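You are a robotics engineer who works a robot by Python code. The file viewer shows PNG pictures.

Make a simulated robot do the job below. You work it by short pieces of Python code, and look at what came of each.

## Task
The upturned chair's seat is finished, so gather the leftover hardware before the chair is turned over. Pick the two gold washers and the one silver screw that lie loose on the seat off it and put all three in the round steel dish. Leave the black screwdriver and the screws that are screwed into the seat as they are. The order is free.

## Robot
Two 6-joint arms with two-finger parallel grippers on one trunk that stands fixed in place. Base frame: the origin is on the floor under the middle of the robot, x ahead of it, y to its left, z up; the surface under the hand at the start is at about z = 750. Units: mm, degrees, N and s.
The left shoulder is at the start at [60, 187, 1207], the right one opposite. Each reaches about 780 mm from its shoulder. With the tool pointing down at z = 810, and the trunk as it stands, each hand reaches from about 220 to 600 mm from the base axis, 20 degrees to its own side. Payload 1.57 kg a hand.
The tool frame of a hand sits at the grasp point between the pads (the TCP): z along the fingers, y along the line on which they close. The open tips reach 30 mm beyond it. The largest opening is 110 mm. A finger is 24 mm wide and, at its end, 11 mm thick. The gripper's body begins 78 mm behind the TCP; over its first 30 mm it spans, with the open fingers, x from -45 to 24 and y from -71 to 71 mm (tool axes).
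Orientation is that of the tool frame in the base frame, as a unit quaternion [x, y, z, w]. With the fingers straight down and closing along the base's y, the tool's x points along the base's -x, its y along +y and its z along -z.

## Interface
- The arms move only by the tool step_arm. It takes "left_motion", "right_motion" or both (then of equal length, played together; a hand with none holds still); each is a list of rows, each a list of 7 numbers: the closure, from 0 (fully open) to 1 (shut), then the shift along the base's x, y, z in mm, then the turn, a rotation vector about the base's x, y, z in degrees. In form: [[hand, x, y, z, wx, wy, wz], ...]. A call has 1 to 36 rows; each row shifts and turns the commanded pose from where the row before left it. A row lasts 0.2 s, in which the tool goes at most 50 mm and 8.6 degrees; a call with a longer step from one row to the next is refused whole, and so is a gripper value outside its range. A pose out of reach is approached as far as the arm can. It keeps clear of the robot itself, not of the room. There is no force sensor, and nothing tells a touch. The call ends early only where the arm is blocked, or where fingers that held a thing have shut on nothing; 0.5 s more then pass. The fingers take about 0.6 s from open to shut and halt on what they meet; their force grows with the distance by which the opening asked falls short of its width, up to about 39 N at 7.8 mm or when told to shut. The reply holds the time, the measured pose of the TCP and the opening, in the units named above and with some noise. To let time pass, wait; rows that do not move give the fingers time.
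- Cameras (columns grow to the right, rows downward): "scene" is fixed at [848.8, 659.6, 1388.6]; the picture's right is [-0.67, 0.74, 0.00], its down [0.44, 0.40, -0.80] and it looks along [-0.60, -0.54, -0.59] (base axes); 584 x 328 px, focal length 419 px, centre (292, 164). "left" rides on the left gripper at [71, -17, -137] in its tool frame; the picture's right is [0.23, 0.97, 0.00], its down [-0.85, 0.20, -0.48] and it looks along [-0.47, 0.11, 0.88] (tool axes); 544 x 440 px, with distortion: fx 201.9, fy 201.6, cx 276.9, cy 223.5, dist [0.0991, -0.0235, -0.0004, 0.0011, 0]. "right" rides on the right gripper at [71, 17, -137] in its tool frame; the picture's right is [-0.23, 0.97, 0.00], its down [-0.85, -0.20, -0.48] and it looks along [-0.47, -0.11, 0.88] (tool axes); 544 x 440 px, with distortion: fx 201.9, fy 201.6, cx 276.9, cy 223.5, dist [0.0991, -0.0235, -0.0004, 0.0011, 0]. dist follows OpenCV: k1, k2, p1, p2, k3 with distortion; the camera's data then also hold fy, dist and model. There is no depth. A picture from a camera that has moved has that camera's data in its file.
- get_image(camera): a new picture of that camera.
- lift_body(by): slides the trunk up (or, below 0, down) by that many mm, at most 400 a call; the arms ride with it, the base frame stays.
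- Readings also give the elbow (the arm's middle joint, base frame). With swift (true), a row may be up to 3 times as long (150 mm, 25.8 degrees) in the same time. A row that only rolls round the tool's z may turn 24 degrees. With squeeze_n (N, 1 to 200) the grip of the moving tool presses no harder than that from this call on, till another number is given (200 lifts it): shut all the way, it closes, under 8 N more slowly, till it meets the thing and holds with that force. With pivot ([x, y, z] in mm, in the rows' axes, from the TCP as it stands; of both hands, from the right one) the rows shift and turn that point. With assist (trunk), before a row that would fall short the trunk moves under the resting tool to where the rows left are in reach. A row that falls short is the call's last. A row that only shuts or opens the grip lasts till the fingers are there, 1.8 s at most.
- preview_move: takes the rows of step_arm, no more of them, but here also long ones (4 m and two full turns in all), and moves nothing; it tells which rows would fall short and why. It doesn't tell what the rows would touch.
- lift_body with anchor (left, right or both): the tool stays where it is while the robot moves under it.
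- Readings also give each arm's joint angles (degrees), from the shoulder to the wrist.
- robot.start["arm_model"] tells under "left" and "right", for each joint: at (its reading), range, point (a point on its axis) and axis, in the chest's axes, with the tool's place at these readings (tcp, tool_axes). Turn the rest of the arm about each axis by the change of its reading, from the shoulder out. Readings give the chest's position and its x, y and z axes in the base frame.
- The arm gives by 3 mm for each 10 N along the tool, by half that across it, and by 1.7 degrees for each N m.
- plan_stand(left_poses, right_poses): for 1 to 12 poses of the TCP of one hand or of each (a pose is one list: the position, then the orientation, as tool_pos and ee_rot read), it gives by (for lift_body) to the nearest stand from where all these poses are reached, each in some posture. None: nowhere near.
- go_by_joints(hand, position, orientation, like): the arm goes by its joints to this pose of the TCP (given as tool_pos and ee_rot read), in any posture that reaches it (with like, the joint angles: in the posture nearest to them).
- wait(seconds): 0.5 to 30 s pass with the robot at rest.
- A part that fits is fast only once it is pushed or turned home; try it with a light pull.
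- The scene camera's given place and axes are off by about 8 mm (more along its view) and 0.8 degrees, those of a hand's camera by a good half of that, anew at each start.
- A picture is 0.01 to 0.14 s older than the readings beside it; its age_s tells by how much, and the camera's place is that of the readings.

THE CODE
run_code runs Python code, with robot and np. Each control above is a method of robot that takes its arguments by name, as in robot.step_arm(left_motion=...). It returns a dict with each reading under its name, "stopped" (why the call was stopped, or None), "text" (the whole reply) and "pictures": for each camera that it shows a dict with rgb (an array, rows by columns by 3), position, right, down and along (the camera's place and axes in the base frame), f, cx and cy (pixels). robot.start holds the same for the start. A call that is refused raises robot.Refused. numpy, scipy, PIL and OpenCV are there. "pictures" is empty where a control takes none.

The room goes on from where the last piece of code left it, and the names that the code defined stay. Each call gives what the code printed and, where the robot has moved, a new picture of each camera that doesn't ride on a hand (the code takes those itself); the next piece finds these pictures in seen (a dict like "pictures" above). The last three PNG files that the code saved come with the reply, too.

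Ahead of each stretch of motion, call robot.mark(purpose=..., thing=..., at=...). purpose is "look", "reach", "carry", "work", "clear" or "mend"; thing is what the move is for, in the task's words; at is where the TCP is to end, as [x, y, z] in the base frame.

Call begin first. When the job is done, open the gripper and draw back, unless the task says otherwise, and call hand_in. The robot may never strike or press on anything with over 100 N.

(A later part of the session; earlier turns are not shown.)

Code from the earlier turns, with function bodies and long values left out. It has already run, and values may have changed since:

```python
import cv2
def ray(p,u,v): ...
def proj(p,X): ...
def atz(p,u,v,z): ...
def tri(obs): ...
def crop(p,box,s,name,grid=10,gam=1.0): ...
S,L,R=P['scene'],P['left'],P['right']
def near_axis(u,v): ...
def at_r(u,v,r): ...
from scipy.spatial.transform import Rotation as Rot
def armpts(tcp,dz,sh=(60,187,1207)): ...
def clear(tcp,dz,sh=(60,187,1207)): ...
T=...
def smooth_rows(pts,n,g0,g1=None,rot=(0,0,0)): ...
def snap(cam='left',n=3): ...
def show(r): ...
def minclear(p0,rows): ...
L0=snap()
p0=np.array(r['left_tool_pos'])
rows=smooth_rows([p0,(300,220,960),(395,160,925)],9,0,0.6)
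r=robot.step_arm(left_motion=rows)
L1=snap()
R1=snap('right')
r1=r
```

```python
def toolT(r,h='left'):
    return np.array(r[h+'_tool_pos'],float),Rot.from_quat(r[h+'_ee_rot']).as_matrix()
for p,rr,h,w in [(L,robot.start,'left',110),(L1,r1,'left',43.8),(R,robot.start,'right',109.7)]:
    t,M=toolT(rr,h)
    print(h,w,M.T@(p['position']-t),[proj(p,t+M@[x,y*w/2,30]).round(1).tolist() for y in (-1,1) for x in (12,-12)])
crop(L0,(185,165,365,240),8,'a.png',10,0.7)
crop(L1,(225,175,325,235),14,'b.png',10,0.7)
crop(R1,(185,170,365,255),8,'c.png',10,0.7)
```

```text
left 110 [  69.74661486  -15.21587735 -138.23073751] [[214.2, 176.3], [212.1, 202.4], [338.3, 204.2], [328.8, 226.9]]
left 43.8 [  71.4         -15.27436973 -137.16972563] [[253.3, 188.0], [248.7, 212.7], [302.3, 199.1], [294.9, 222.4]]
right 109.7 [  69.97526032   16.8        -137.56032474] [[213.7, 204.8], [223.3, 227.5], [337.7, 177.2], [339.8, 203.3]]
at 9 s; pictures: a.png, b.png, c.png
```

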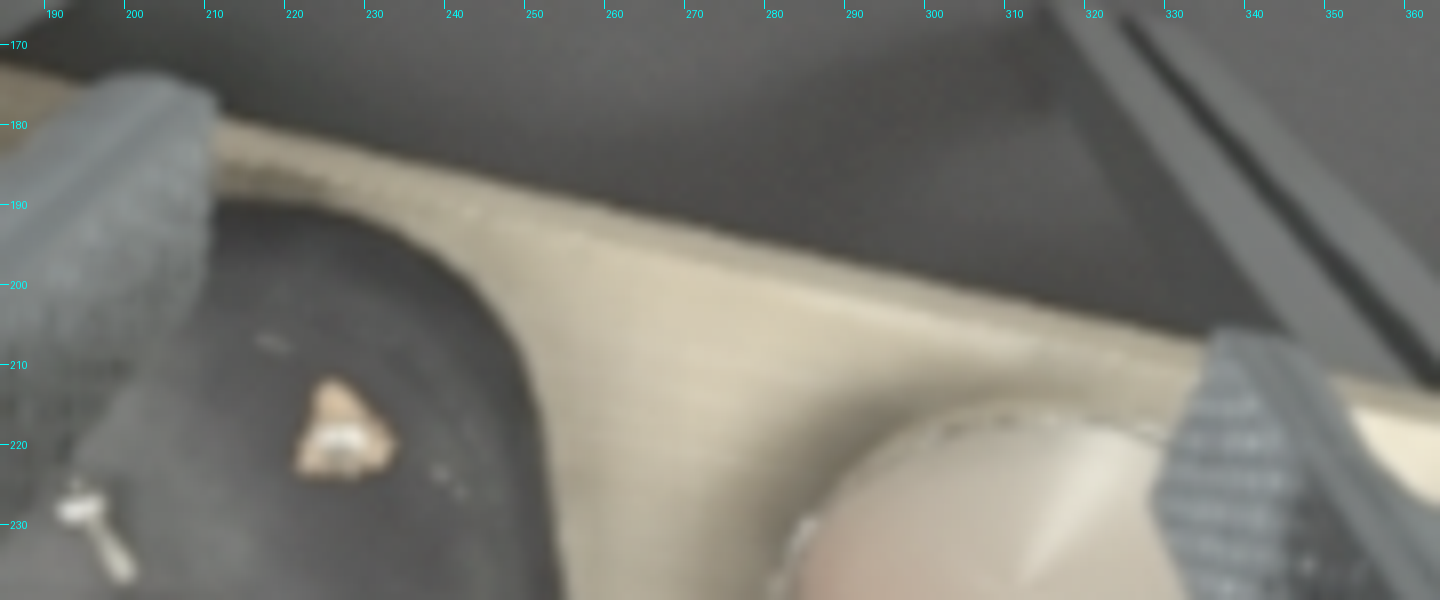

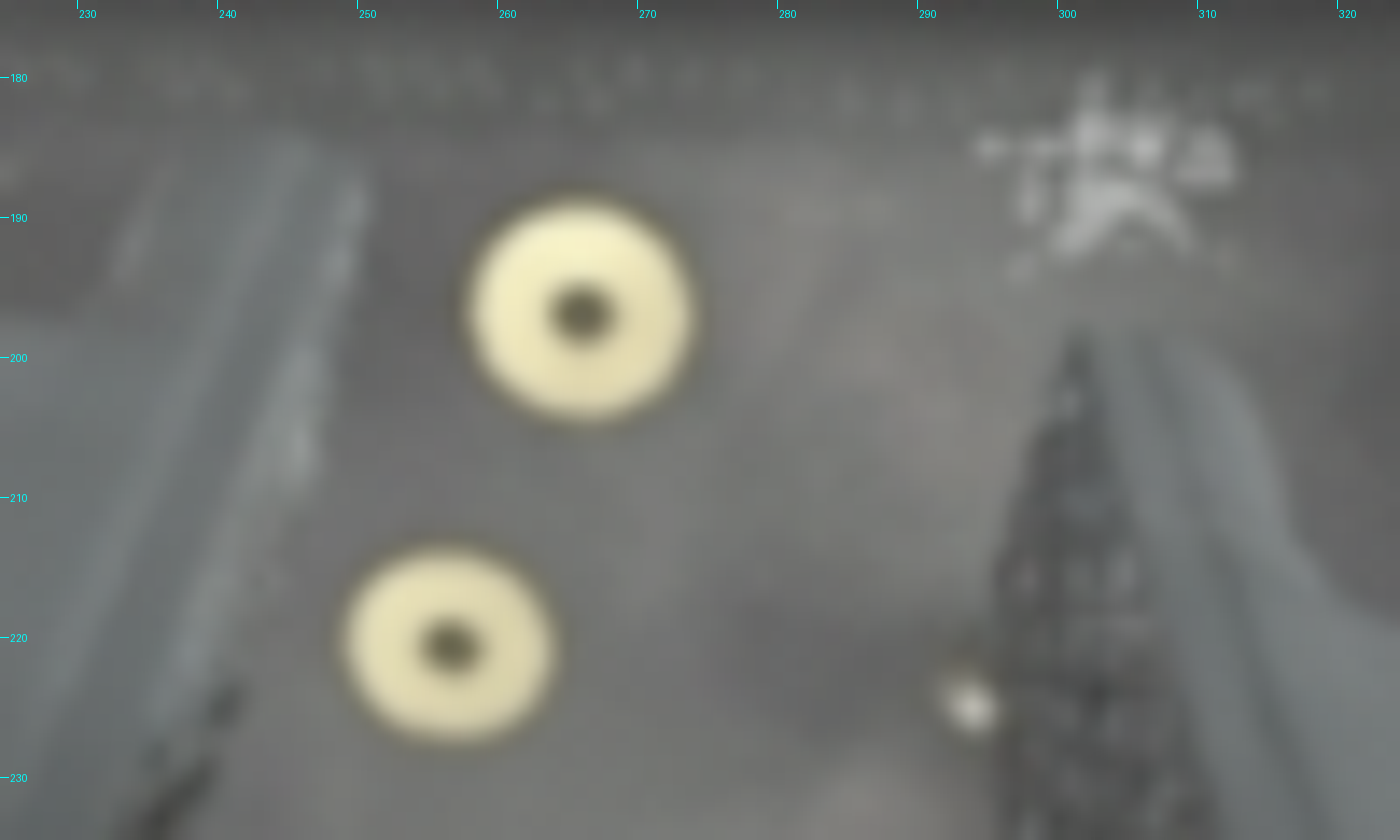

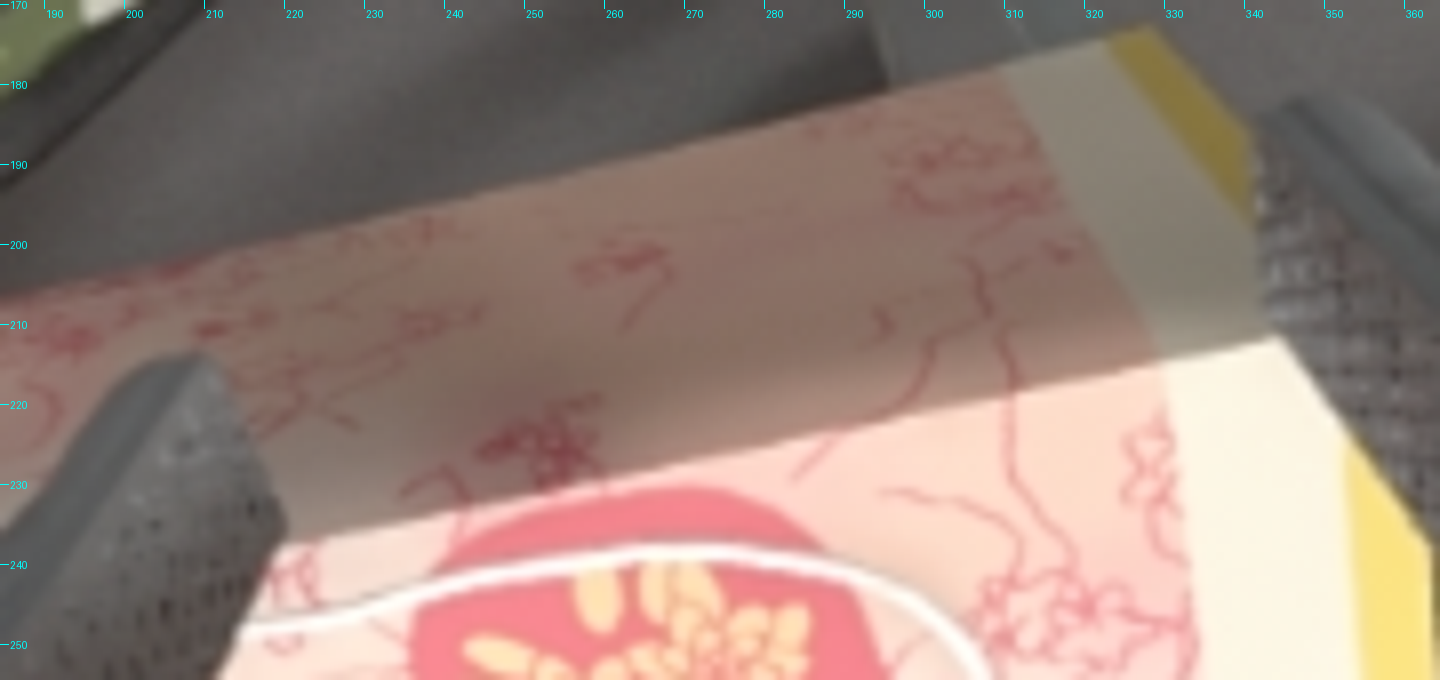

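```python
from scipy.optimize import least_squares
def adj(p,x):
    q=dict(p); A=np.stack([p['right'],p['down'],p['along']],1)
    B=A@Rot.from_rotvec(np.radians(x[3:6])).as_matrix()
    q['position']=p['position']+A@x[:3]; q['right'],q['down'],q['along']=B.T; return q
def toolcam(p,rr,h):
    t,M=toolT(rr,h); q=dict(p); q['position']=M.T@(p['position']-t)
    for k in ('right','down','along'): q[k]=M.T@p[k]
    return q
for p,rr in [(L,robot.start),(L1,r1)]:
    q=toolcam(p,rr,'left'); print([q[k].round(4) for k in ('position','right','down','along')])
TL=toolcam(L1,r1,'left'); TL['position']=np.array([70.7,-16.3,-137.4])
TR=toolcam(R,robot.start,'right'); TR['position']=np.array([70.7,16.6,-137.4])
views={'S':(S,'s'),'L':(L,'l'),'R':(R,'r'),'L1':(L1,'l'),'R1':(R1,'r')}
obs={'w1':[('S',246.6,187.6),('R',349.9,151.5),('L1',266.0,196.8)],
'w2':[('S',232.6,194.6),('R',348,173.7),('L1',256.6,220.6)],
'head':[('S',253.5,200.7),('R',380.7,160),('L',194,227.7)],
'tip':[('S',249.6,209.5),('R',386.2,171),('L',199.7,236.7)],
'fixed':[('S',283,209),('R',420.7,130.3),('L',226.7,219.8),('L1',345.3,212.3)],
'corner':[('S',276.5,210),('R',412,139.5),('L',221,223.6),('L1',334.3,217.5)],
'fixed2':[('S',256,253),('R',447,200)],
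'dish':[('R',516.5,123),('L',311,239),('L1',432,238.5)],
'plug':[('R',202.5,192),('L',25.7,172),('L1',53.5,144.7)],
'b1':[('R',208.7,83.7),('L',147.3,62.2),('L1',182.3,26),('R1',243.5,122)],
'b2':[('R',299.6,55.8),('L',244.7,93.3),('L1',295.5,64.2),('R1',357,88.5)],
}
fing=[('l',110,-1,1,211.7,177),('l',110,-1,-1,210.2,200.5),('l',110,1,1,336.3,205.5),('l',110,1,-1,328,226.5),
('l',43.8,-1,1,251,186.5),('l',43.8,-1,-1,247,209),('l',43.8,1,1,300.8,197.8),('l',43.8,1,-1,295,219),
('r',109.7,-1,1,210.5,213.5),('r',109.7,-1,-1,220.5,235),('r',109.7,1,1,340.7,184),('r',109.7,1,-1,342,208.5)]
def BA(verbose=True):
    names=list(obs); vn=[v for v in views if v!='S']
    X0=[tri([(views[v][0],a,b) for v,a,b in obs[n]])[0] for n in names]
    x0=np.r_[np.zeros(18),11,np.zeros(6*len(vn)),np.ravel(X0)]
    def unpack(x):
        m={'s':x[:6],'l':x[6:12],'r':x[12:18]}; pv=x[19:19+6*len(vn)].reshape(-1,6)
        cams={v:adj(views[v][0],m[views[v][1]]+(pv[vn.index(v)] if v in vn else 0)) for v in views}
        return m,x[18],pv,cams,dict(zip(names,x[19+6*len(vn):].reshape(-1,3)))
    def res(x):
        m,hw,pv,cams,X=unpack(x); e=[]
        for n in names:
            for v,a,b in obs[n]: e+=list((proj(cams[v],X[n])-[a,b])/(0.25 if n in('w1','w2') else 0.6))
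        for c,w,sy,sx,a,b in fing:
            e+=list((proj(adj(TL if c=='l' else TR,m[c]),[sx*hw,sy*w/2,30])-[a,b])/0.8)
        e+=list(m['s']/[6,6,10,.6,.6,.6])+list(m['l']/[3,3,5,.35,.35,.35])+list(m['r']/[3,3,5,.35,.35,.35])+list((pv/[.6,.6,.6,.12,.12,.12]).ravel())
        return np.array(e)
    s=least_squares(res,x0,loss='soft_l1',x_scale='jac'); m,hw,pv,cams,X=unpack(s.x)
    sd=np.sqrt(np.diag(np.linalg.inv(s.jac.T@s.jac)))[19+6*len(vn):].reshape(-1,3)
    if verbose:
        print('cost',s.cost,'hw',hw,{k:v.round(2) for k,v in m.items()})
        for i,n in enumerate(names): print(n,X[n].round(1),sd[i].round(1),[(proj(cams[v],X[n])-[a,b]).round(1).tolist() for v,a,b in obs[n]])
    return m,cams,X
m,cams,X=BA()
print(np.linalg.norm(atz(cams['L1'],258.1,196.8,X['w1'][2])-atz(cams['L1'],273.9,196.8,X['w1'][2])))
```

```text
[array([  69.7466,  -15.2159, -138.2307]), array([ 0.2289,  0.9733, -0.0013]), array([-0.8544,  0.2004, -0.4795]), array([-0.4664,  0.1109,  0.8775])]
[array([  71.4   ,  -15.2744, -137.1697]), array([ 2.302e-01,  9.731e-01, -5.000e-04]), array([-0.855 ,  0.2019, -0.4778]), array([-0.4648,  0.1105,  0.8785])]
cost 14.734808694097584 hw 10.858777170281606 {'s': array([ 0.14,  2.29, -4.93, -0.44,  0.64,  0.13]), 'l': array([ 2.72,  1.81,  1.71,  0.06, -0.11, -0.12]), 'r': array([ 0.25, -5.04,  7.93,  0.32,  0.11,  0.45])}
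w1 [416.  154.7 829.5] [1.1 0.8 2. ] [[0.1, 0.0], [0.0, 0.0], [-0.1, 0.0]]
w2 [450.7 149.7 830. ] [1.2 0.8 2. ] [[-0.1, -0.0], [-0.0, -0.0], [0.0, 0.0]]
head [439.8 199.1 835.4] [1.3 1.1 2. ] [[-0.2, 0.1], [0.3, 0.0], [-0.2, -0.3]]
tip [460.5 209.1 832.2] [1.4 1.1 2.1] [[-0.3, 0.2], [0.2, -0.3], [-0.3, 0.0]]
fixed [412.9 255.4 830.3] [1.2 1.1 1.9] [[0.7, -0.2], [0.0, 0.5], [0.1, 0.1], [-0.1, -0.2]]
corner [423.4 245.7 828.9] [1.3 1.1 2. ] [[-0.2, -0.2], [0.2, 0.6], [0.1, -0.3], [0.1, -0.2]]
fixed2 [533.1 301.2 840.1] [1.8 1.6 2.1] [[-0.2, 0.0], [0.1, -0.2]]
dish [455.8 444.1 762.9] [2.3 2.7 3.4] [[-0.1, -0.6], [0.1, -0.2], [-0.2, 2.2]]
plug [ 442.6 -136.6  751.7] [2.5 3.9 5.3] [[-0.4, -0.4], [-0.2, 0.2], [0.3, 0.1]]
b1 [ 192.  -172.1  229. ] [ 3.3  4.2 11.5] [[-0.2, -0.0], [-0.0, 0.1], [-0.1, 0.1], [0.1, -0.2]]
b2 [193.4 172.8 233.5] [3.3 2.9 8.9] [[0.1, 0.2], [0.2, -0.2], [-0.1, -0.2], [0.1, 0.2]]
19.248011960047208
at 9 s; pictures: none, as the robot has not moved
```

```python
cmd=np.array([395,160,925.]); g=0.6
def go(ctrl,n,g1=None,rot=(0,0,0),extra=[],**kw):
    global cmd,g,r
    rows=smooth_rows([cmd]+list(ctrl),n,g,g1,rot)+extra
    r=robot.step_arm(left_motion=rows,**kw); cmd=cmd+np.array(rows)[:,1:4].sum(0); g=rows[-1][0]
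    show(r); print('cmd',cmd.round(1),'err',(np.array(r['left_tool_pos'])-cmd).round(1))
    return r
robot.mark(purpose='reach',thing='first gold washer',at=[416,155,859])
r2=go([(416,154.7,905),(416,154.7,869)],5,0.68)
L2=snap(); S2=snap('scene')
crop(L2,(200,150,400,270),7,'a.png',10,0.7)
crop(S2,(200,130,300,230),9,'b.png',10,0.7)
print({k:proj(adj(L2,m['l']),X[k]).round(1) for k in X})
```

```text
None 10.8 [415.8, 154.6, 869.8] [-0.001, 1.0, 0.0, 0.001] 36.0 [-5.2, 21.8, 0.0, 105.9, 0.0, 52.2, 5.4] [196.6, 175.4, 1239.5] [0.7, 0.2, 987.0]
cmd [416.  154.7 869. ] err [-0.2 -0.1  0.8]
{'w1': array([273.5, 199.3]), 'w2': array([260.9, 229.9]), 'head': array([312.1, 233.5]), 'tip': array([314.8, 250.3]), 'fixed': array([377.6, 219.1]), 'corner': array([362.4, 225.7]), 'fixed2': array([371.7, 318.3]), 'dish': array([473.9, 251.7]), 'plug': array([  2.8, 133.1]), 'b1': array([175.1,   7.4]), 'b2': array([300.7,  50.5])}
at 11 s; pictures: scene, a.png, b.png
```

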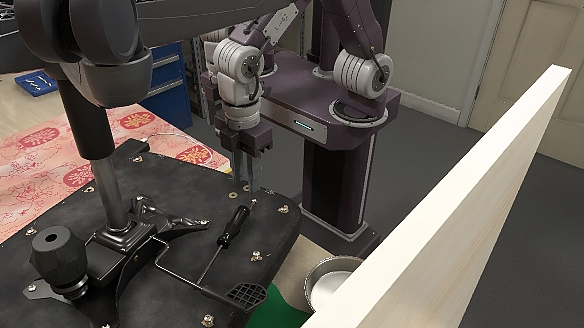

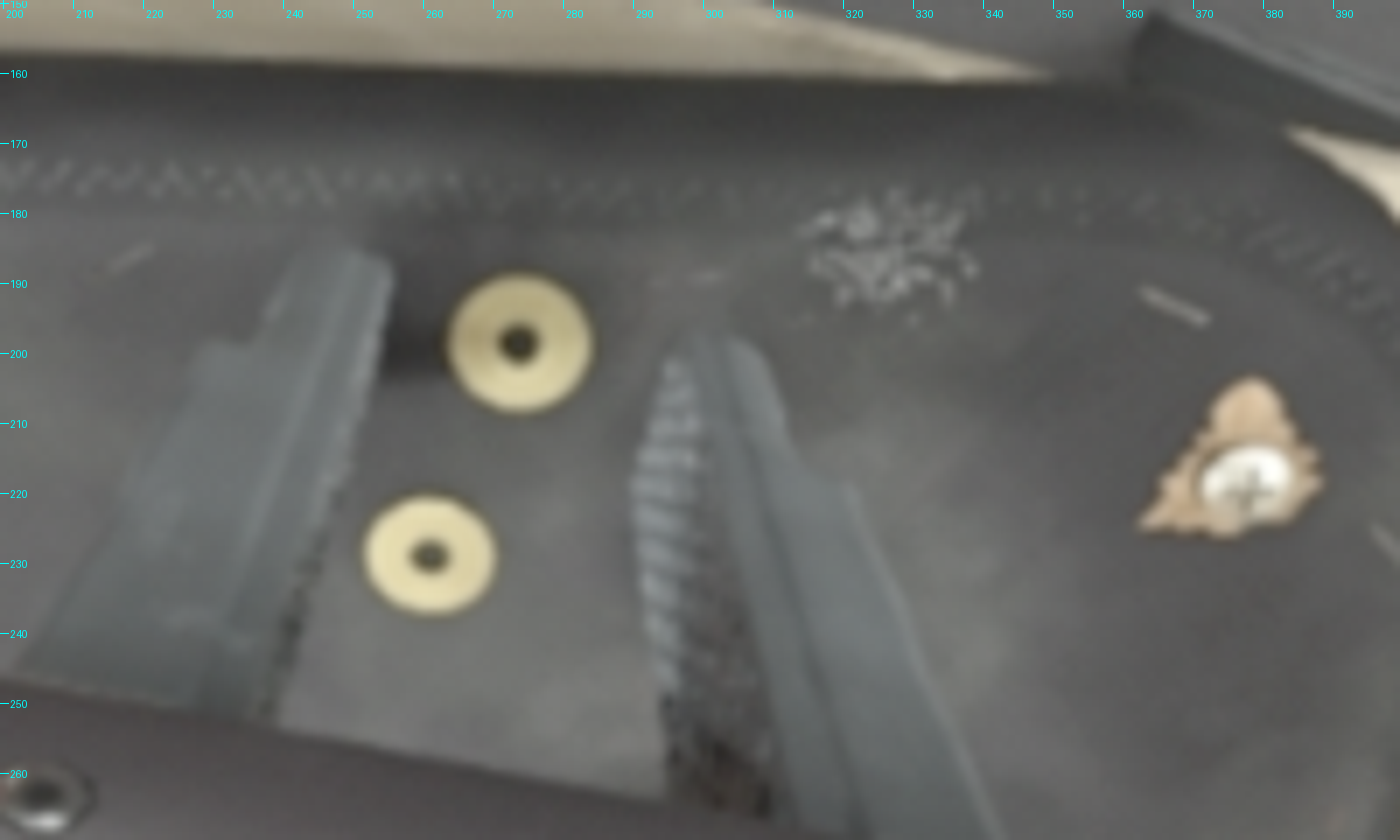

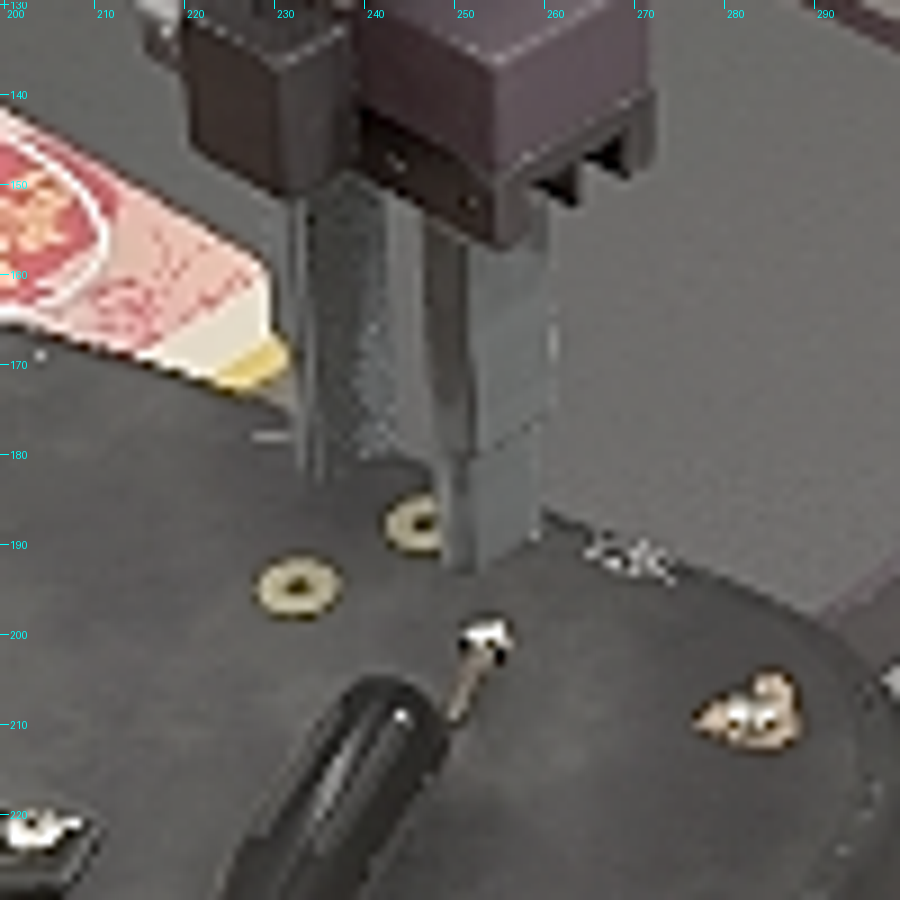

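```python
views['L2']=(L2,'l'); obs['w1'].append(('L2',273.8,198.5)); obs['w2'].append(('L2',260.9,228.8)); obs['fixed'].append(('L2',377.8,218.7)); obs['corner'].append(('L2',362,224.8))
m,cams,X=BA()
def campos(n=6):
    a=np.array([robot.get_image(camera='left')['pictures']['left']['position'] for _ in range(n)]); return a.mean(0).round(2),a.std(0).round(2)
c2=campos(); print(c2)
r3=go([(415.7,154.7,857.5)],3)
print(campos(), campos()[0]-c2[0])
L3=snap(); S3=snap('scene')
crop(L3,(200,150,400,270),7,'a.png',10,0.7)
crop(S3,(200,130,300,230),9,'b.png',10,0.7)
```

```text
cost 15.68448250230167 hw 10.853374172121839 {'s': array([ 0.09,  2.21, -4.54, -0.46,  0.66,  0.11]), 'l': array([ 2.69,  2.04,  1.67,  0.13, -0.09, -0.14]), 'r': array([ 0.28, -4.75,  8.03,  0.43,  0.1 ,  0.44])}
w1 [415.8 154.8 829. ] [0.9 0.6 1.9] [[0.2, 0.0], [0.1, 0.0], [0.0, 0.0], [-0.1, -0.0]]
w2 [450.4 149.7 829.4] [1.1 0.6 1.8] [[-0.1, -0.0], [-0.1, -0.1], [-0.0, -0.1], [0.1, 0.1]]
head [439.6 199.1 835. ] [1.2 1.  1.9] [[-0.2, 0.1], [0.3, 0.0], [-0.1, -0.3]]
tip [460.3 209.1 831.8] [1.3 1.  2. ] [[-0.3, 0.2], [0.2, -0.3], [-0.3, 0.0]]
fixed [412.7 255.5 830.1] [1.  1.  1.8] [[0.7, -0.2], [0.1, 0.5], [0.1, 0.1], [-0.1, -0.0], [-0.1, -0.2]]
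corner [423.2 245.7 828.3] [1.1 1.  1.8] [[-0.2, -0.1], [0.0, 0.6], [0.1, -0.4], [-0.1, -0.2], [0.2, 0.1]]
fixed2 [532.8 301.2 839.7] [1.7 1.5 2. ] [[-0.2, 0.0], [0.1, -0.2]]
dish [455.3 444.2 762.5] [2.1 2.6 3.3] [[-0.1, -0.7], [0.1, -0.2], [-0.2, 2.2]]
plug [ 442.1 -136.7  751.6] [2.4 3.8 5.1] [[-0.4, -0.3], [-0.2, 0.2], [0.3, 0.1]]
b1 [ 190.8 -171.9  230.3] [ 3.   4.1 11.2] [[-0.1, 0.0], [-0.0, 0.1], [-0.1, 0.1], [0.1, -0.2]]
b2 [192.1 172.6 234.4] [3.  2.6 8.7] [[0.1, 0.2], [0.2, -0.2], [-0.1, -0.2], [0.1, 0.1]]
(array([ 345.4,  139. , 1005.2]), array([0., 0., 0.]))
None 11.7 [416.8, 156.6, 857.3] [-0.001, 1.0, 0.0, 0.001] 36.0 [-5.1, 22.7, 0.0, 107.1, 0.0, 50.0, 5.3] [201.4, 173.5, 1239.6] [1.2, 0.1, 987.3]
cmd [415.7 154.7 857.5] err [ 1.1  1.9 -0.2]
(array([343.9, 139.9, 994.8]), array([0., 0., 0.])) [ -1.5   0.9 -10.4]
at 12 s; pictures: scene, a.png, b.png
```

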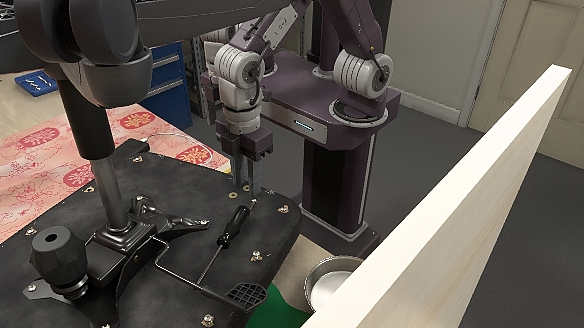

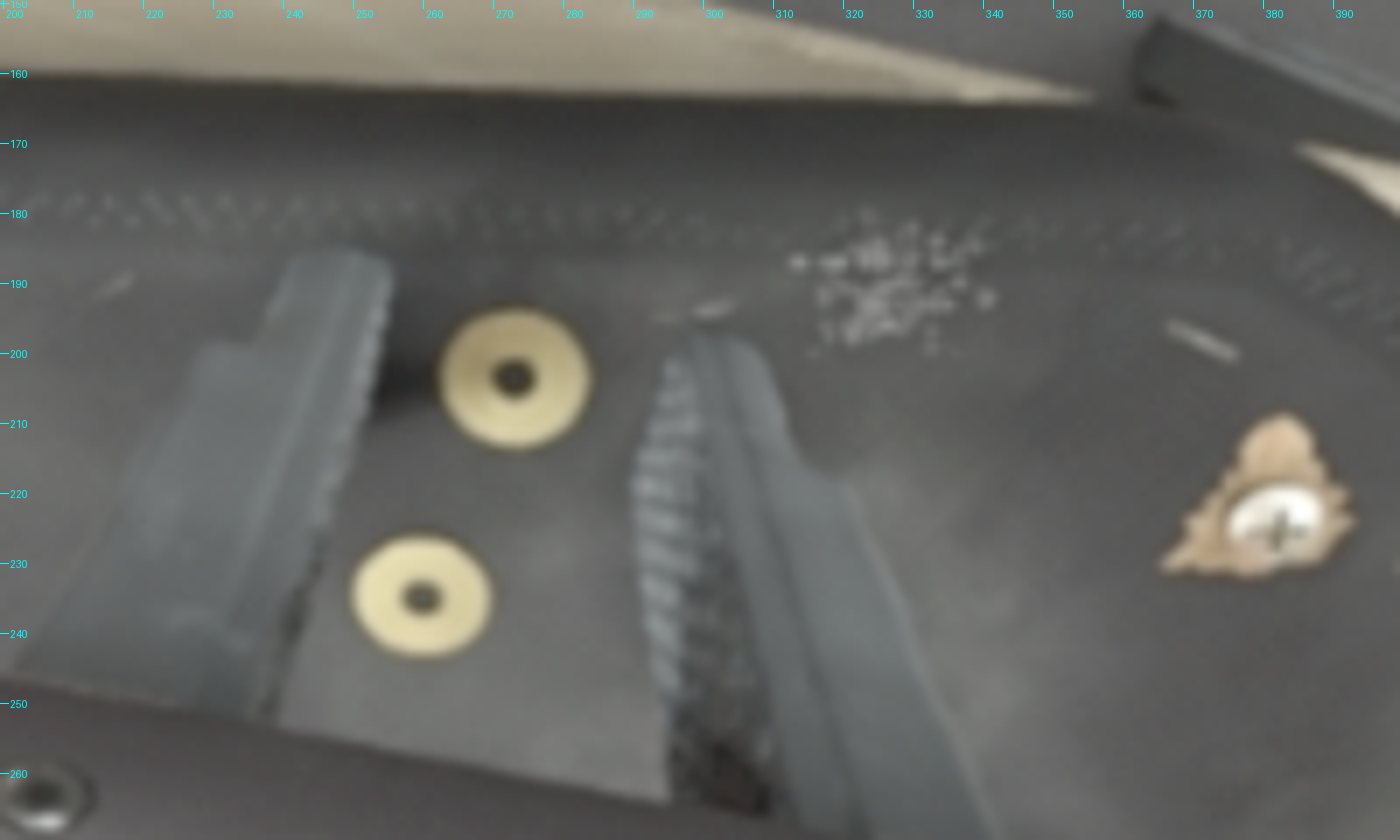

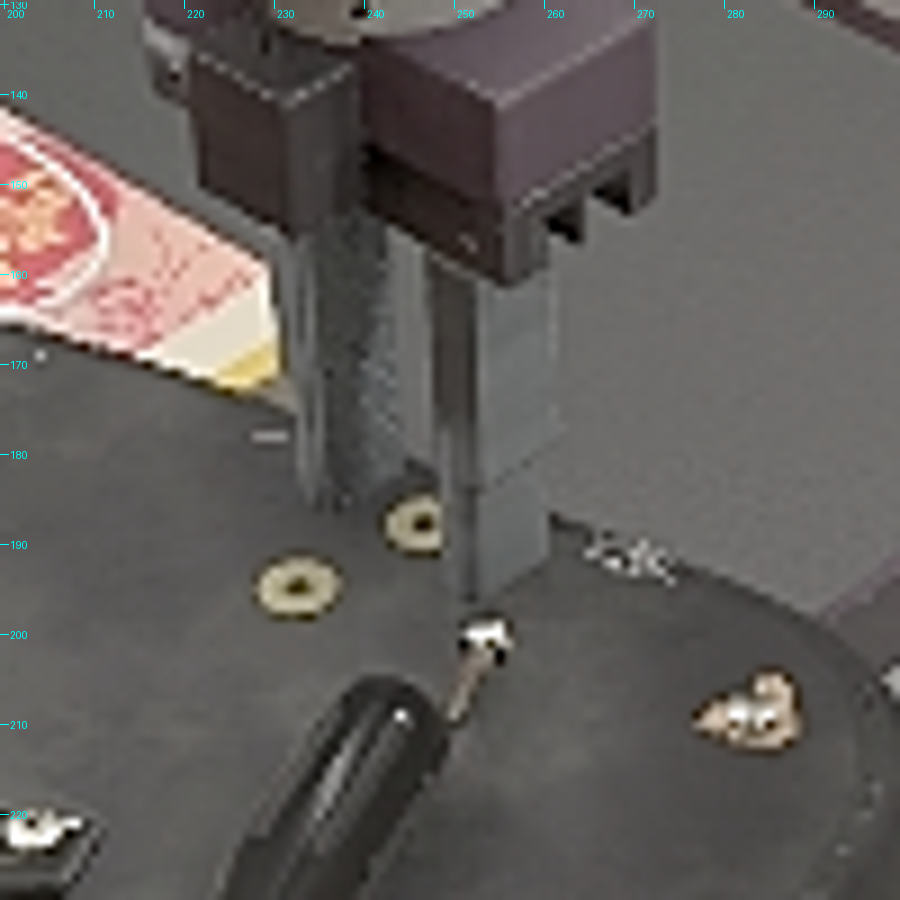

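```python
def track(pa,pb,uv,guess=None,h=14):
    A=cv2.cvtColor(pa['rgb'],cv2.COLOR_RGB2GRAY).astype(np.float32);B=cv2.cvtColor(pb['rgb'],cv2.COLOR_RGB2GRAY).astype(np.float32)
    T=cv2.getRectSubPix(A,(2*h+1,2*h+1),tuple(map(float,uv))); gq=uv if guess is None else guess
    W=np.array([[1,0,gq[0]-h],[0,1,gq[1]-h]],np.float32)
    cc,W=cv2.findTransformECC(T,B,W,cv2.MOTION_TRANSLATION,(3,100,1e-6),None,3)
    return W@[h,h,1]
def relmove(pa,pb,uvs,z=829):
    ca=adj(pa,m['l']); cb=adj(pb,m['l']); Xs=[atz(ca,*uv,z) for uv in uvs]
    q=[track(pa,pb,uv,proj(cb,x)) for uv,x in zip(uvs,Xs)]
    s=least_squares(lambda d:np.ravel([proj(ca,x-d)-b for x,b in zip(Xs,q)]),np.zeros(3)+.01,diff_step=None)
    return s.x.round(2),s.fun.round(2),np.round(q,2)
a=relmove(L2,L3,[(273.8,198.5),(260.9,228.8),(377.8,218.7)]); print(a)
r4=go([(415.7,154.7,855)],1)
L4=snap()
print(relmove(L3,L4,a[2]))
crop(L4,(200,150,400,270),7,'a.png',10,0.7)
```

```text
(array([-0.85,  0.28, -9.99]), array([-0.  , -0.18,  0.04,  0.02, -0.03,  0.16]), array([[273.1 , 203.65],
       [259.65, 234.65],
       [381.97, 224.27]]))
None 12.4 [416.8, 156.5, 857.2] [-0.001, 1.0, 0.0, 0.001] 35.7 [-5.2, 22.9, 0.0, 106.9, 0.0, 50.1, 5.3] [198.1, 176.7, 1236.4] [-0.3, 0.1, 986.1]
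cmd [415.7 154.7 855. ] err [1.1 1.8 2.2]
(array([0., 0., 0.]), array([ 0.01,  0.03, -0.01,  0.02,  0.  , -0.04]), array([[273.07, 203.64],
       [259.64, 234.65],
       [381.95, 224.33]]))
at 12 s; pictures: scene, a.png
```

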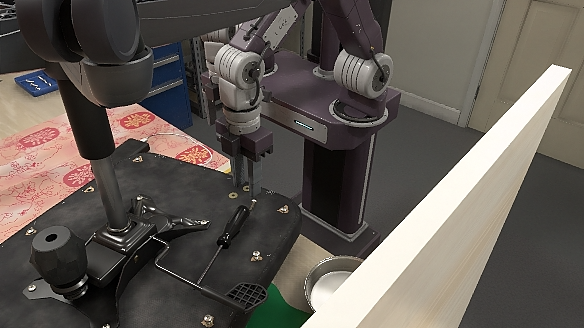

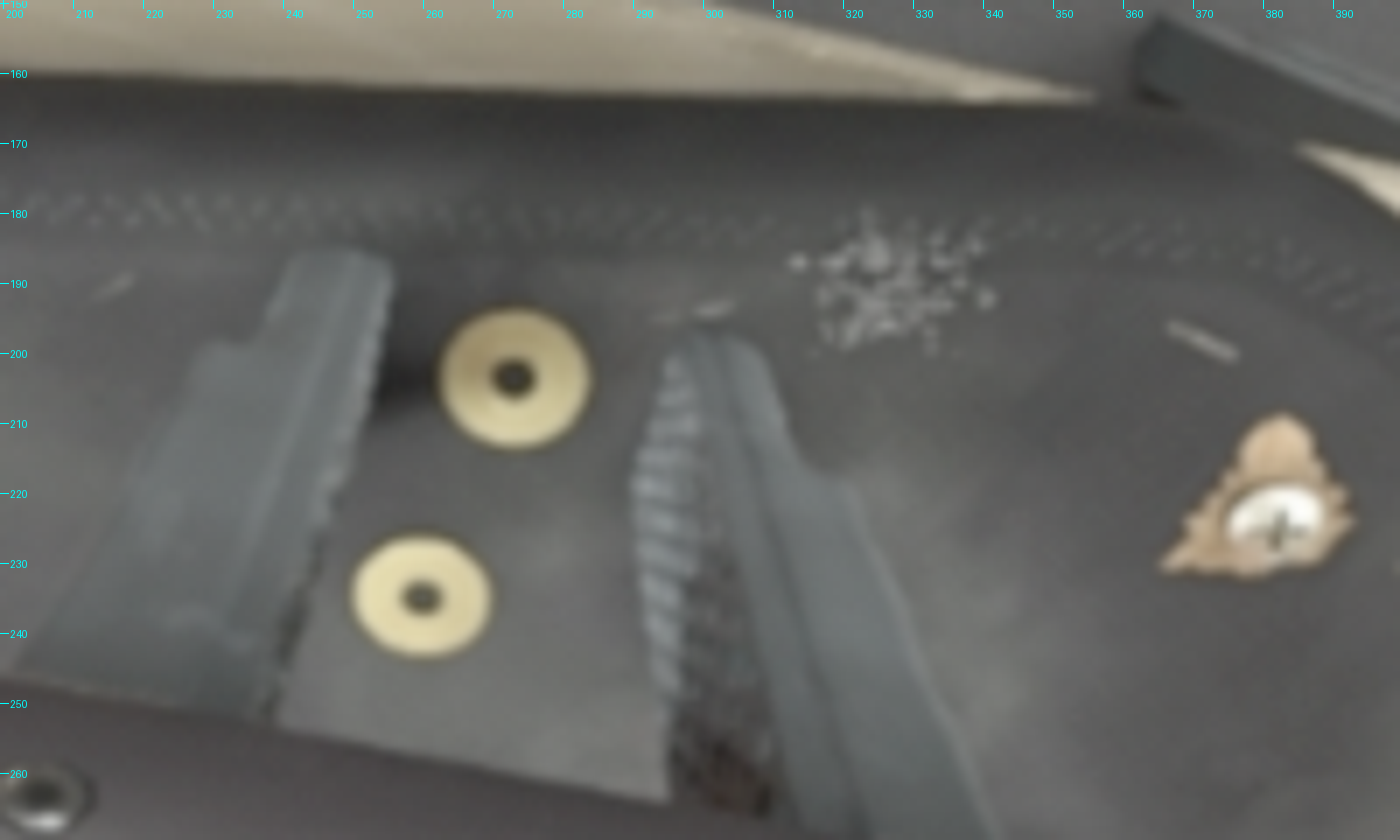

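```python
def rows_(rows,**kw):
    global cmd,g,r
    r=robot.step_arm(left_motion=rows,**kw); cmd=cmd+np.array(rows)[:,1:4].sum(0); g=rows[-1][0]
    show(r); print('cmd',cmd.round(1),'err',(np.array(r['left_tool_pos'])-cmd).round(1)); return r
rows_([[0.70,0,0,2.5,0,0,0],[1,0,0,0,0,0,0]],squeeze_n=15)
L5=snap(); crop(L5,(200,150,400,270),6,'a.png',10,0.7)
if 14<r['left_width']<23:
    robot.mark(purpose='carry',thing='first gold washer',at=[452,442,803])
    go([(415.7,154.7,880),(408,168,888)],4)
    L6=snap(); crop(L6,(200,150,400,270),6,'b.png',10,0.7); crop(L6,(344,150,544,330),6,'c.png',10,0.9)
```

```text
None 13.8 [416.0, 154.6, 858.9] [-0.001, 1.0, 0.0, 0.0] 17.3 [-5.2, 23.0, 0.0, 106.6, 0.0, 50.4, 5.3] [203.5, 171.5, 1236.4] [-0.3, -1.7, 986.4]
cmd [415.7 154.7 857.5] err [ 0.3 -0.1  1.4]
None 15.1 [406.4, 167.8, 886.5] [-0.002, 1.0, 0.0, 0.0] 17.3 [-3.2, 18.5, 0.0, 106.4, 0.0, 55.0, 3.3] [177.9, 180.5, 1247.3] [-0.0, -1.5, 986.4]
cmd [408. 168. 888.] err [-1.6 -0.2 -1.5]
at 15 s; pictures: scene, a.png, b.png, c.png
```

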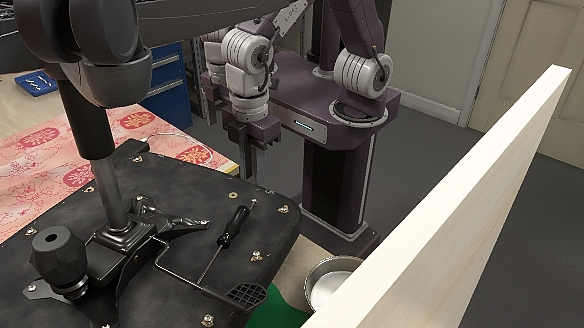

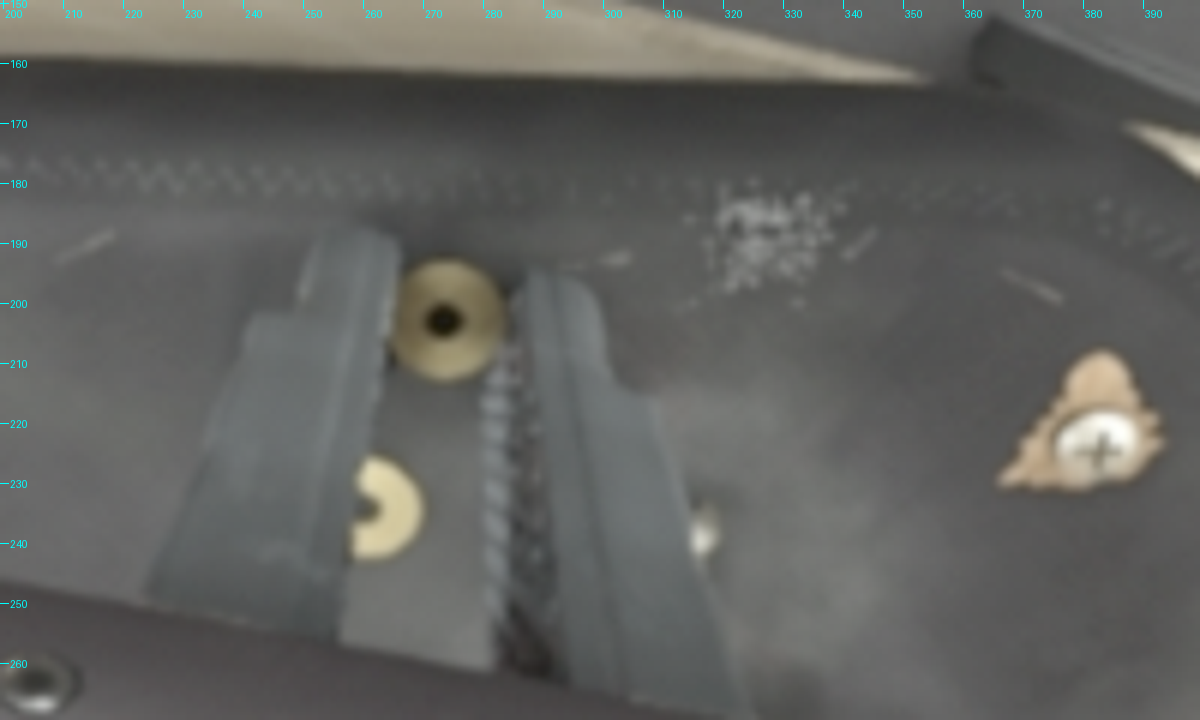

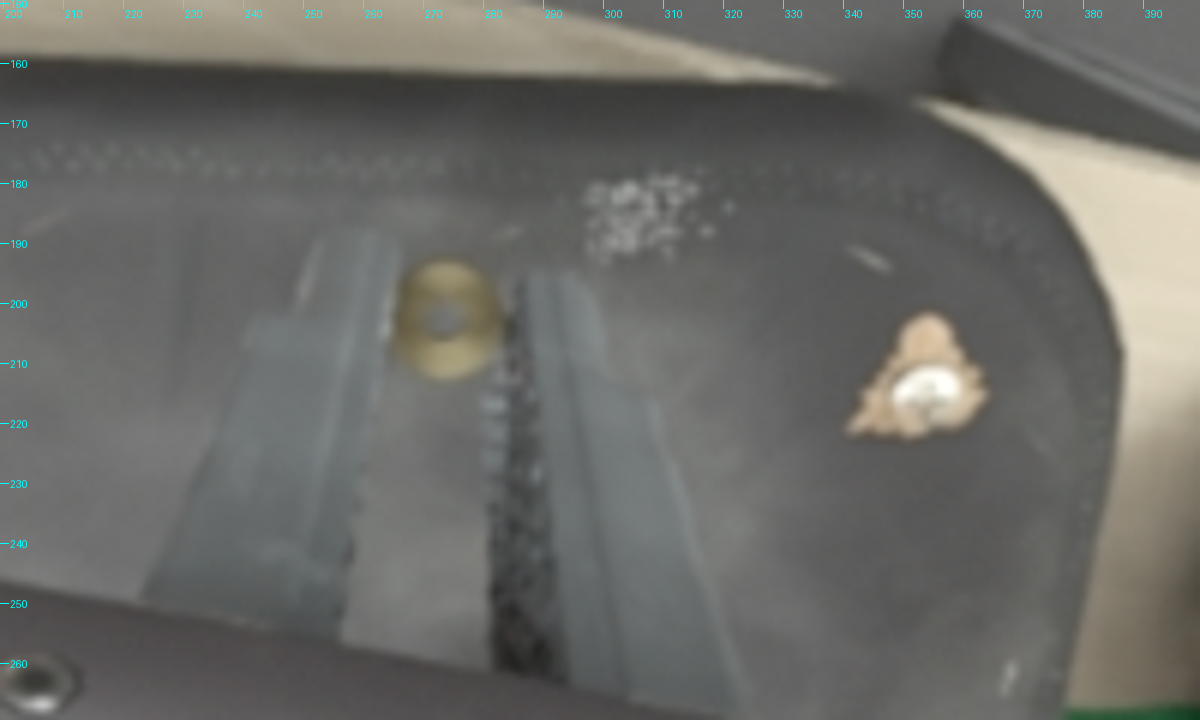

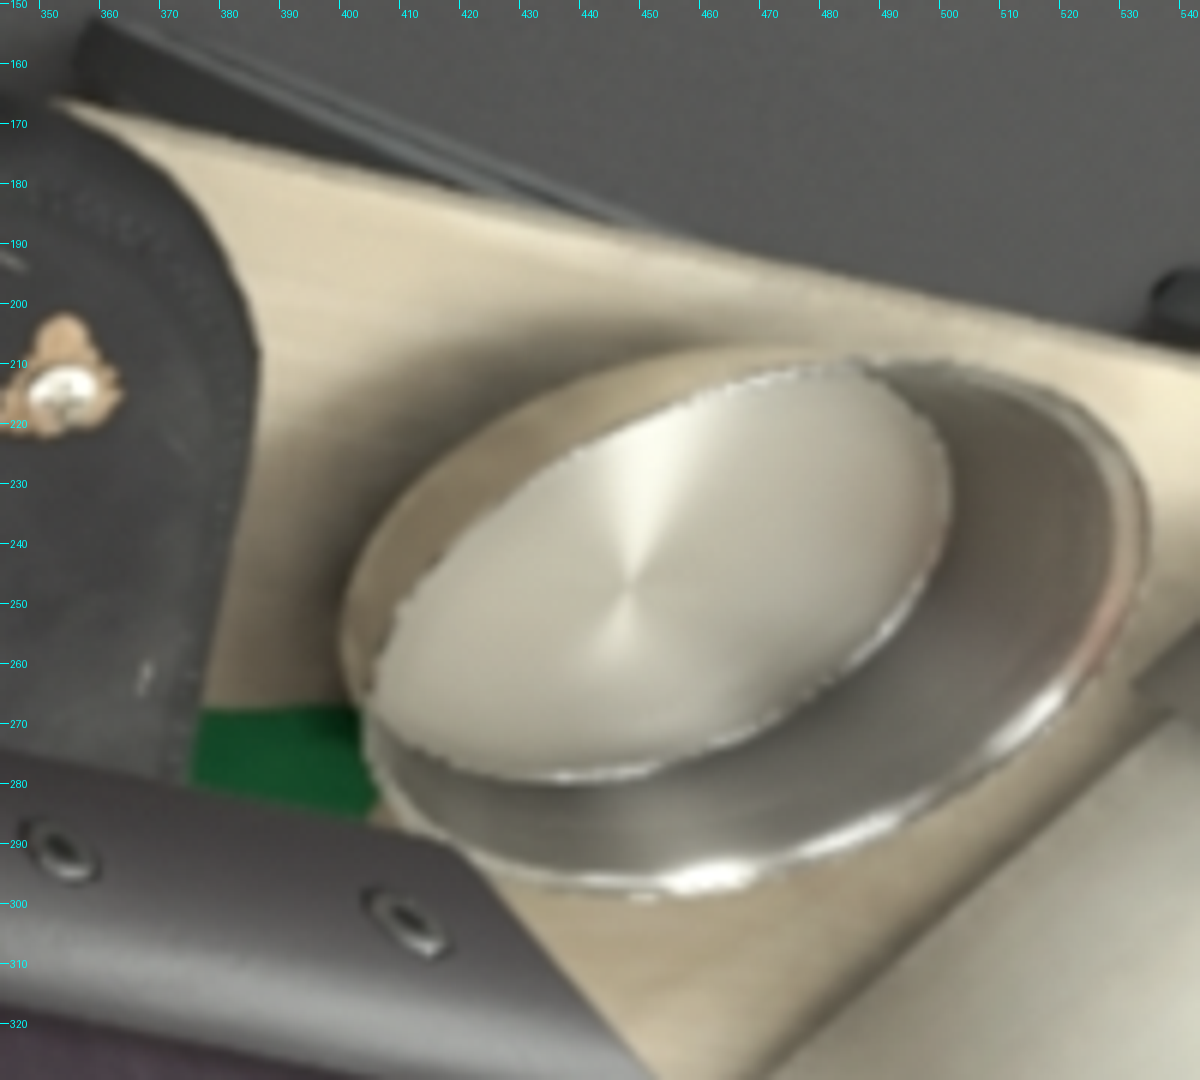

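```python
views['L6']=(L6,'l'); obs['dish']=[('R',516.5,123),('L',311,239),('L1',431.7,240.5),('L6',448.2,247.5)]; obs['fixed'].append(('L6',354,215.2)); obs['corner'].append(('L6',340.3,221.8))
m,cams,X=BA()
rim=[('L6',u,v) for u,v in [(404,272),(410,251),(441,224),(470,212.5),(500,210),(534,236),(520,268),(490,288),(452,298),(420,290)]]+[('L',u,v) for u,v in [(280,245),(324,268),(315,215.5),(286,230),(340,258)]]+[('S',u/3,v/3) for u,v in [(914,860),(1020,768),(960,785),(1085,777),(940,930)]]
s=least_squares(lambda x:[np.linalg.norm(atz(cams[c],u,v,x[2])[:2]-x[:2])-x[3] for c,u,v in rim],[455,444,795,75]); print(s.x,s.fun.round(1))
rows=smooth_rows([cmd,(370,260,895),(420,435,915),(449,436,860),(449,436,800)],12,1)
print(minclear(cmd,rows)); print((cmd+np.cumsum(np.array(rows)[:,1:4],0)).round()); print(robot.preview_move(left_motion=rows)['text'])
```

```text
cost 14.132437606789761 hw 10.858398271897086 {'s': array([-0.18,  2.27, -4.98, -0.48,  0.66,  0.13]), 'l': array([ 2.53,  1.91,  1.65,  0.09, -0.04, -0.17]), 'r': array([ 0.37, -5.03,  8.  ,  0.34,  0.08,  0.48])}
w1 [416.2 154.9 828.8] [0.9 0.6 1.9] [[0.2, 0.0], [0.0, 0.0], [0.0, 0.0], [-0.1, -0.0]]
w2 [450.8 149.7 829.3] [1.1 0.6 1.8] [[-0.1, -0.0], [-0.1, -0.1], [-0.0, -0.1], [0.1, 0.1]]
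head [440.1 199.1 834.9] [1.2 0.9 1.9] [[-0.2, 0.1], [0.3, 0.0], [-0.2, -0.3]]
tip [460.8 209.2 831.7] [1.3 1.  2. ] [[-0.3, 0.2], [0.2, -0.3], [-0.3, -0.0]]
fixed [413.  255.7 830. ] [1.  1.  1.8] [[0.8, -0.2], [0.2, 0.3], [0.2, 0.1], [0.0, -0.1], [-0.1, -0.2], [-0.3, 0.2]]
corner [423.7 245.8 828.3] [1.  0.9 1.8] [[-0.2, -0.1], [0.1, 0.6], [0.1, -0.3], [-0.1, -0.1], [0.1, 0.2], [0.0, -0.4]]
fixed2 [533.4 301.2 839.7] [1.7 1.5 2. ] [[-0.3, 0.0], [0.1, -0.2]]
dish [457.  445.  761.7] [1.8 2.5 3. ] [[-0.2, -0.3], [0.1, 0.1], [-0.4, 0.7], [0.4, -0.2]]
plug [ 442.8 -136.9  751.1] [2.3 3.6 4.9] [[-0.3, -0.2], [-0.3, 0.1], [0.3, 0.1]]
b1 [ 191.7 -172.2  228.4] [ 2.9  4.  11. ] [[-0.1, 0.0], [-0.0, 0.1], [-0.0, 0.1], [0.1, -0.2]]
b2 [193.2 172.8 233.3] [2.8 2.6 8.6] [[0.0, 0.1], [0.2, -0.2], [-0.1, -0.1], [0.1, 0.1]]
[455.74740819 443.77280872 790.94767505  73.53877011] [ 1.4  0.7 -0.4 -0.1 -0.4 -0.2  1.6  0.9  1.3 -2.6 -0.5 -2.4  1.4 -1.
 -0.5  1.2 -0.7  0.9 -1.   0.3]
[113, 106, 97, 87, 82, 87, 98, 113, 128, 139, 145, 148]
[[404. 179. 889.]
 [399. 197. 890.]
 [396. 224. 892.]
 [395. 257. 894.]
 [398. 294. 895.]
 [405. 333. 894.]
 [415. 371. 888.]
 [427. 404. 876.]
 [439. 426. 855.]
 [446. 434. 831.]
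 [449. 436. 811.]
 [449. 436. 800.]]
every row is in reach
at 15 s; pictures: scene
```

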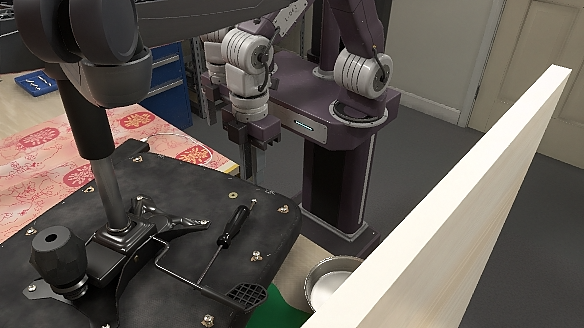

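```python
pad=tri([(cams['S'],745/3,885/3),(cams['R'],495,240)]); print('paddle',pad)
assert pad[0][0]>570
robot.mark(purpose='carry',thing='first gold washer',at=[462,456,796])
go([(372,260,895),(430,450,915),(462,456,860),(462,456,796)],13)
L7=snap(); crop(L7,(0,0,544,440),2,'a.png',50,0.9); crop(L7,(180,110,380,280),6,'b.png',10,1)
print(proj(adj(L7,m['l']),X['dish']))
```

```text
paddle (array([612.8, 366. , 865.1]), [1.6, 1.6])
None 18.3 [461.0, 458.6, 794.6] [-0.001, 1.0, 0.0, 0.0] 17.3 [34.1, 52.7, 0.0, 66.5, 0.0, 60.7, -33.9] [265.6, 328.3, 1131.6] [0.8, -0.2, 987.0]
cmd [462. 456. 796.] err [-1.   2.6 -1.4]
[259.71974288 193.38828109]
at 18 s; pictures: scene, a.png, b.png
```

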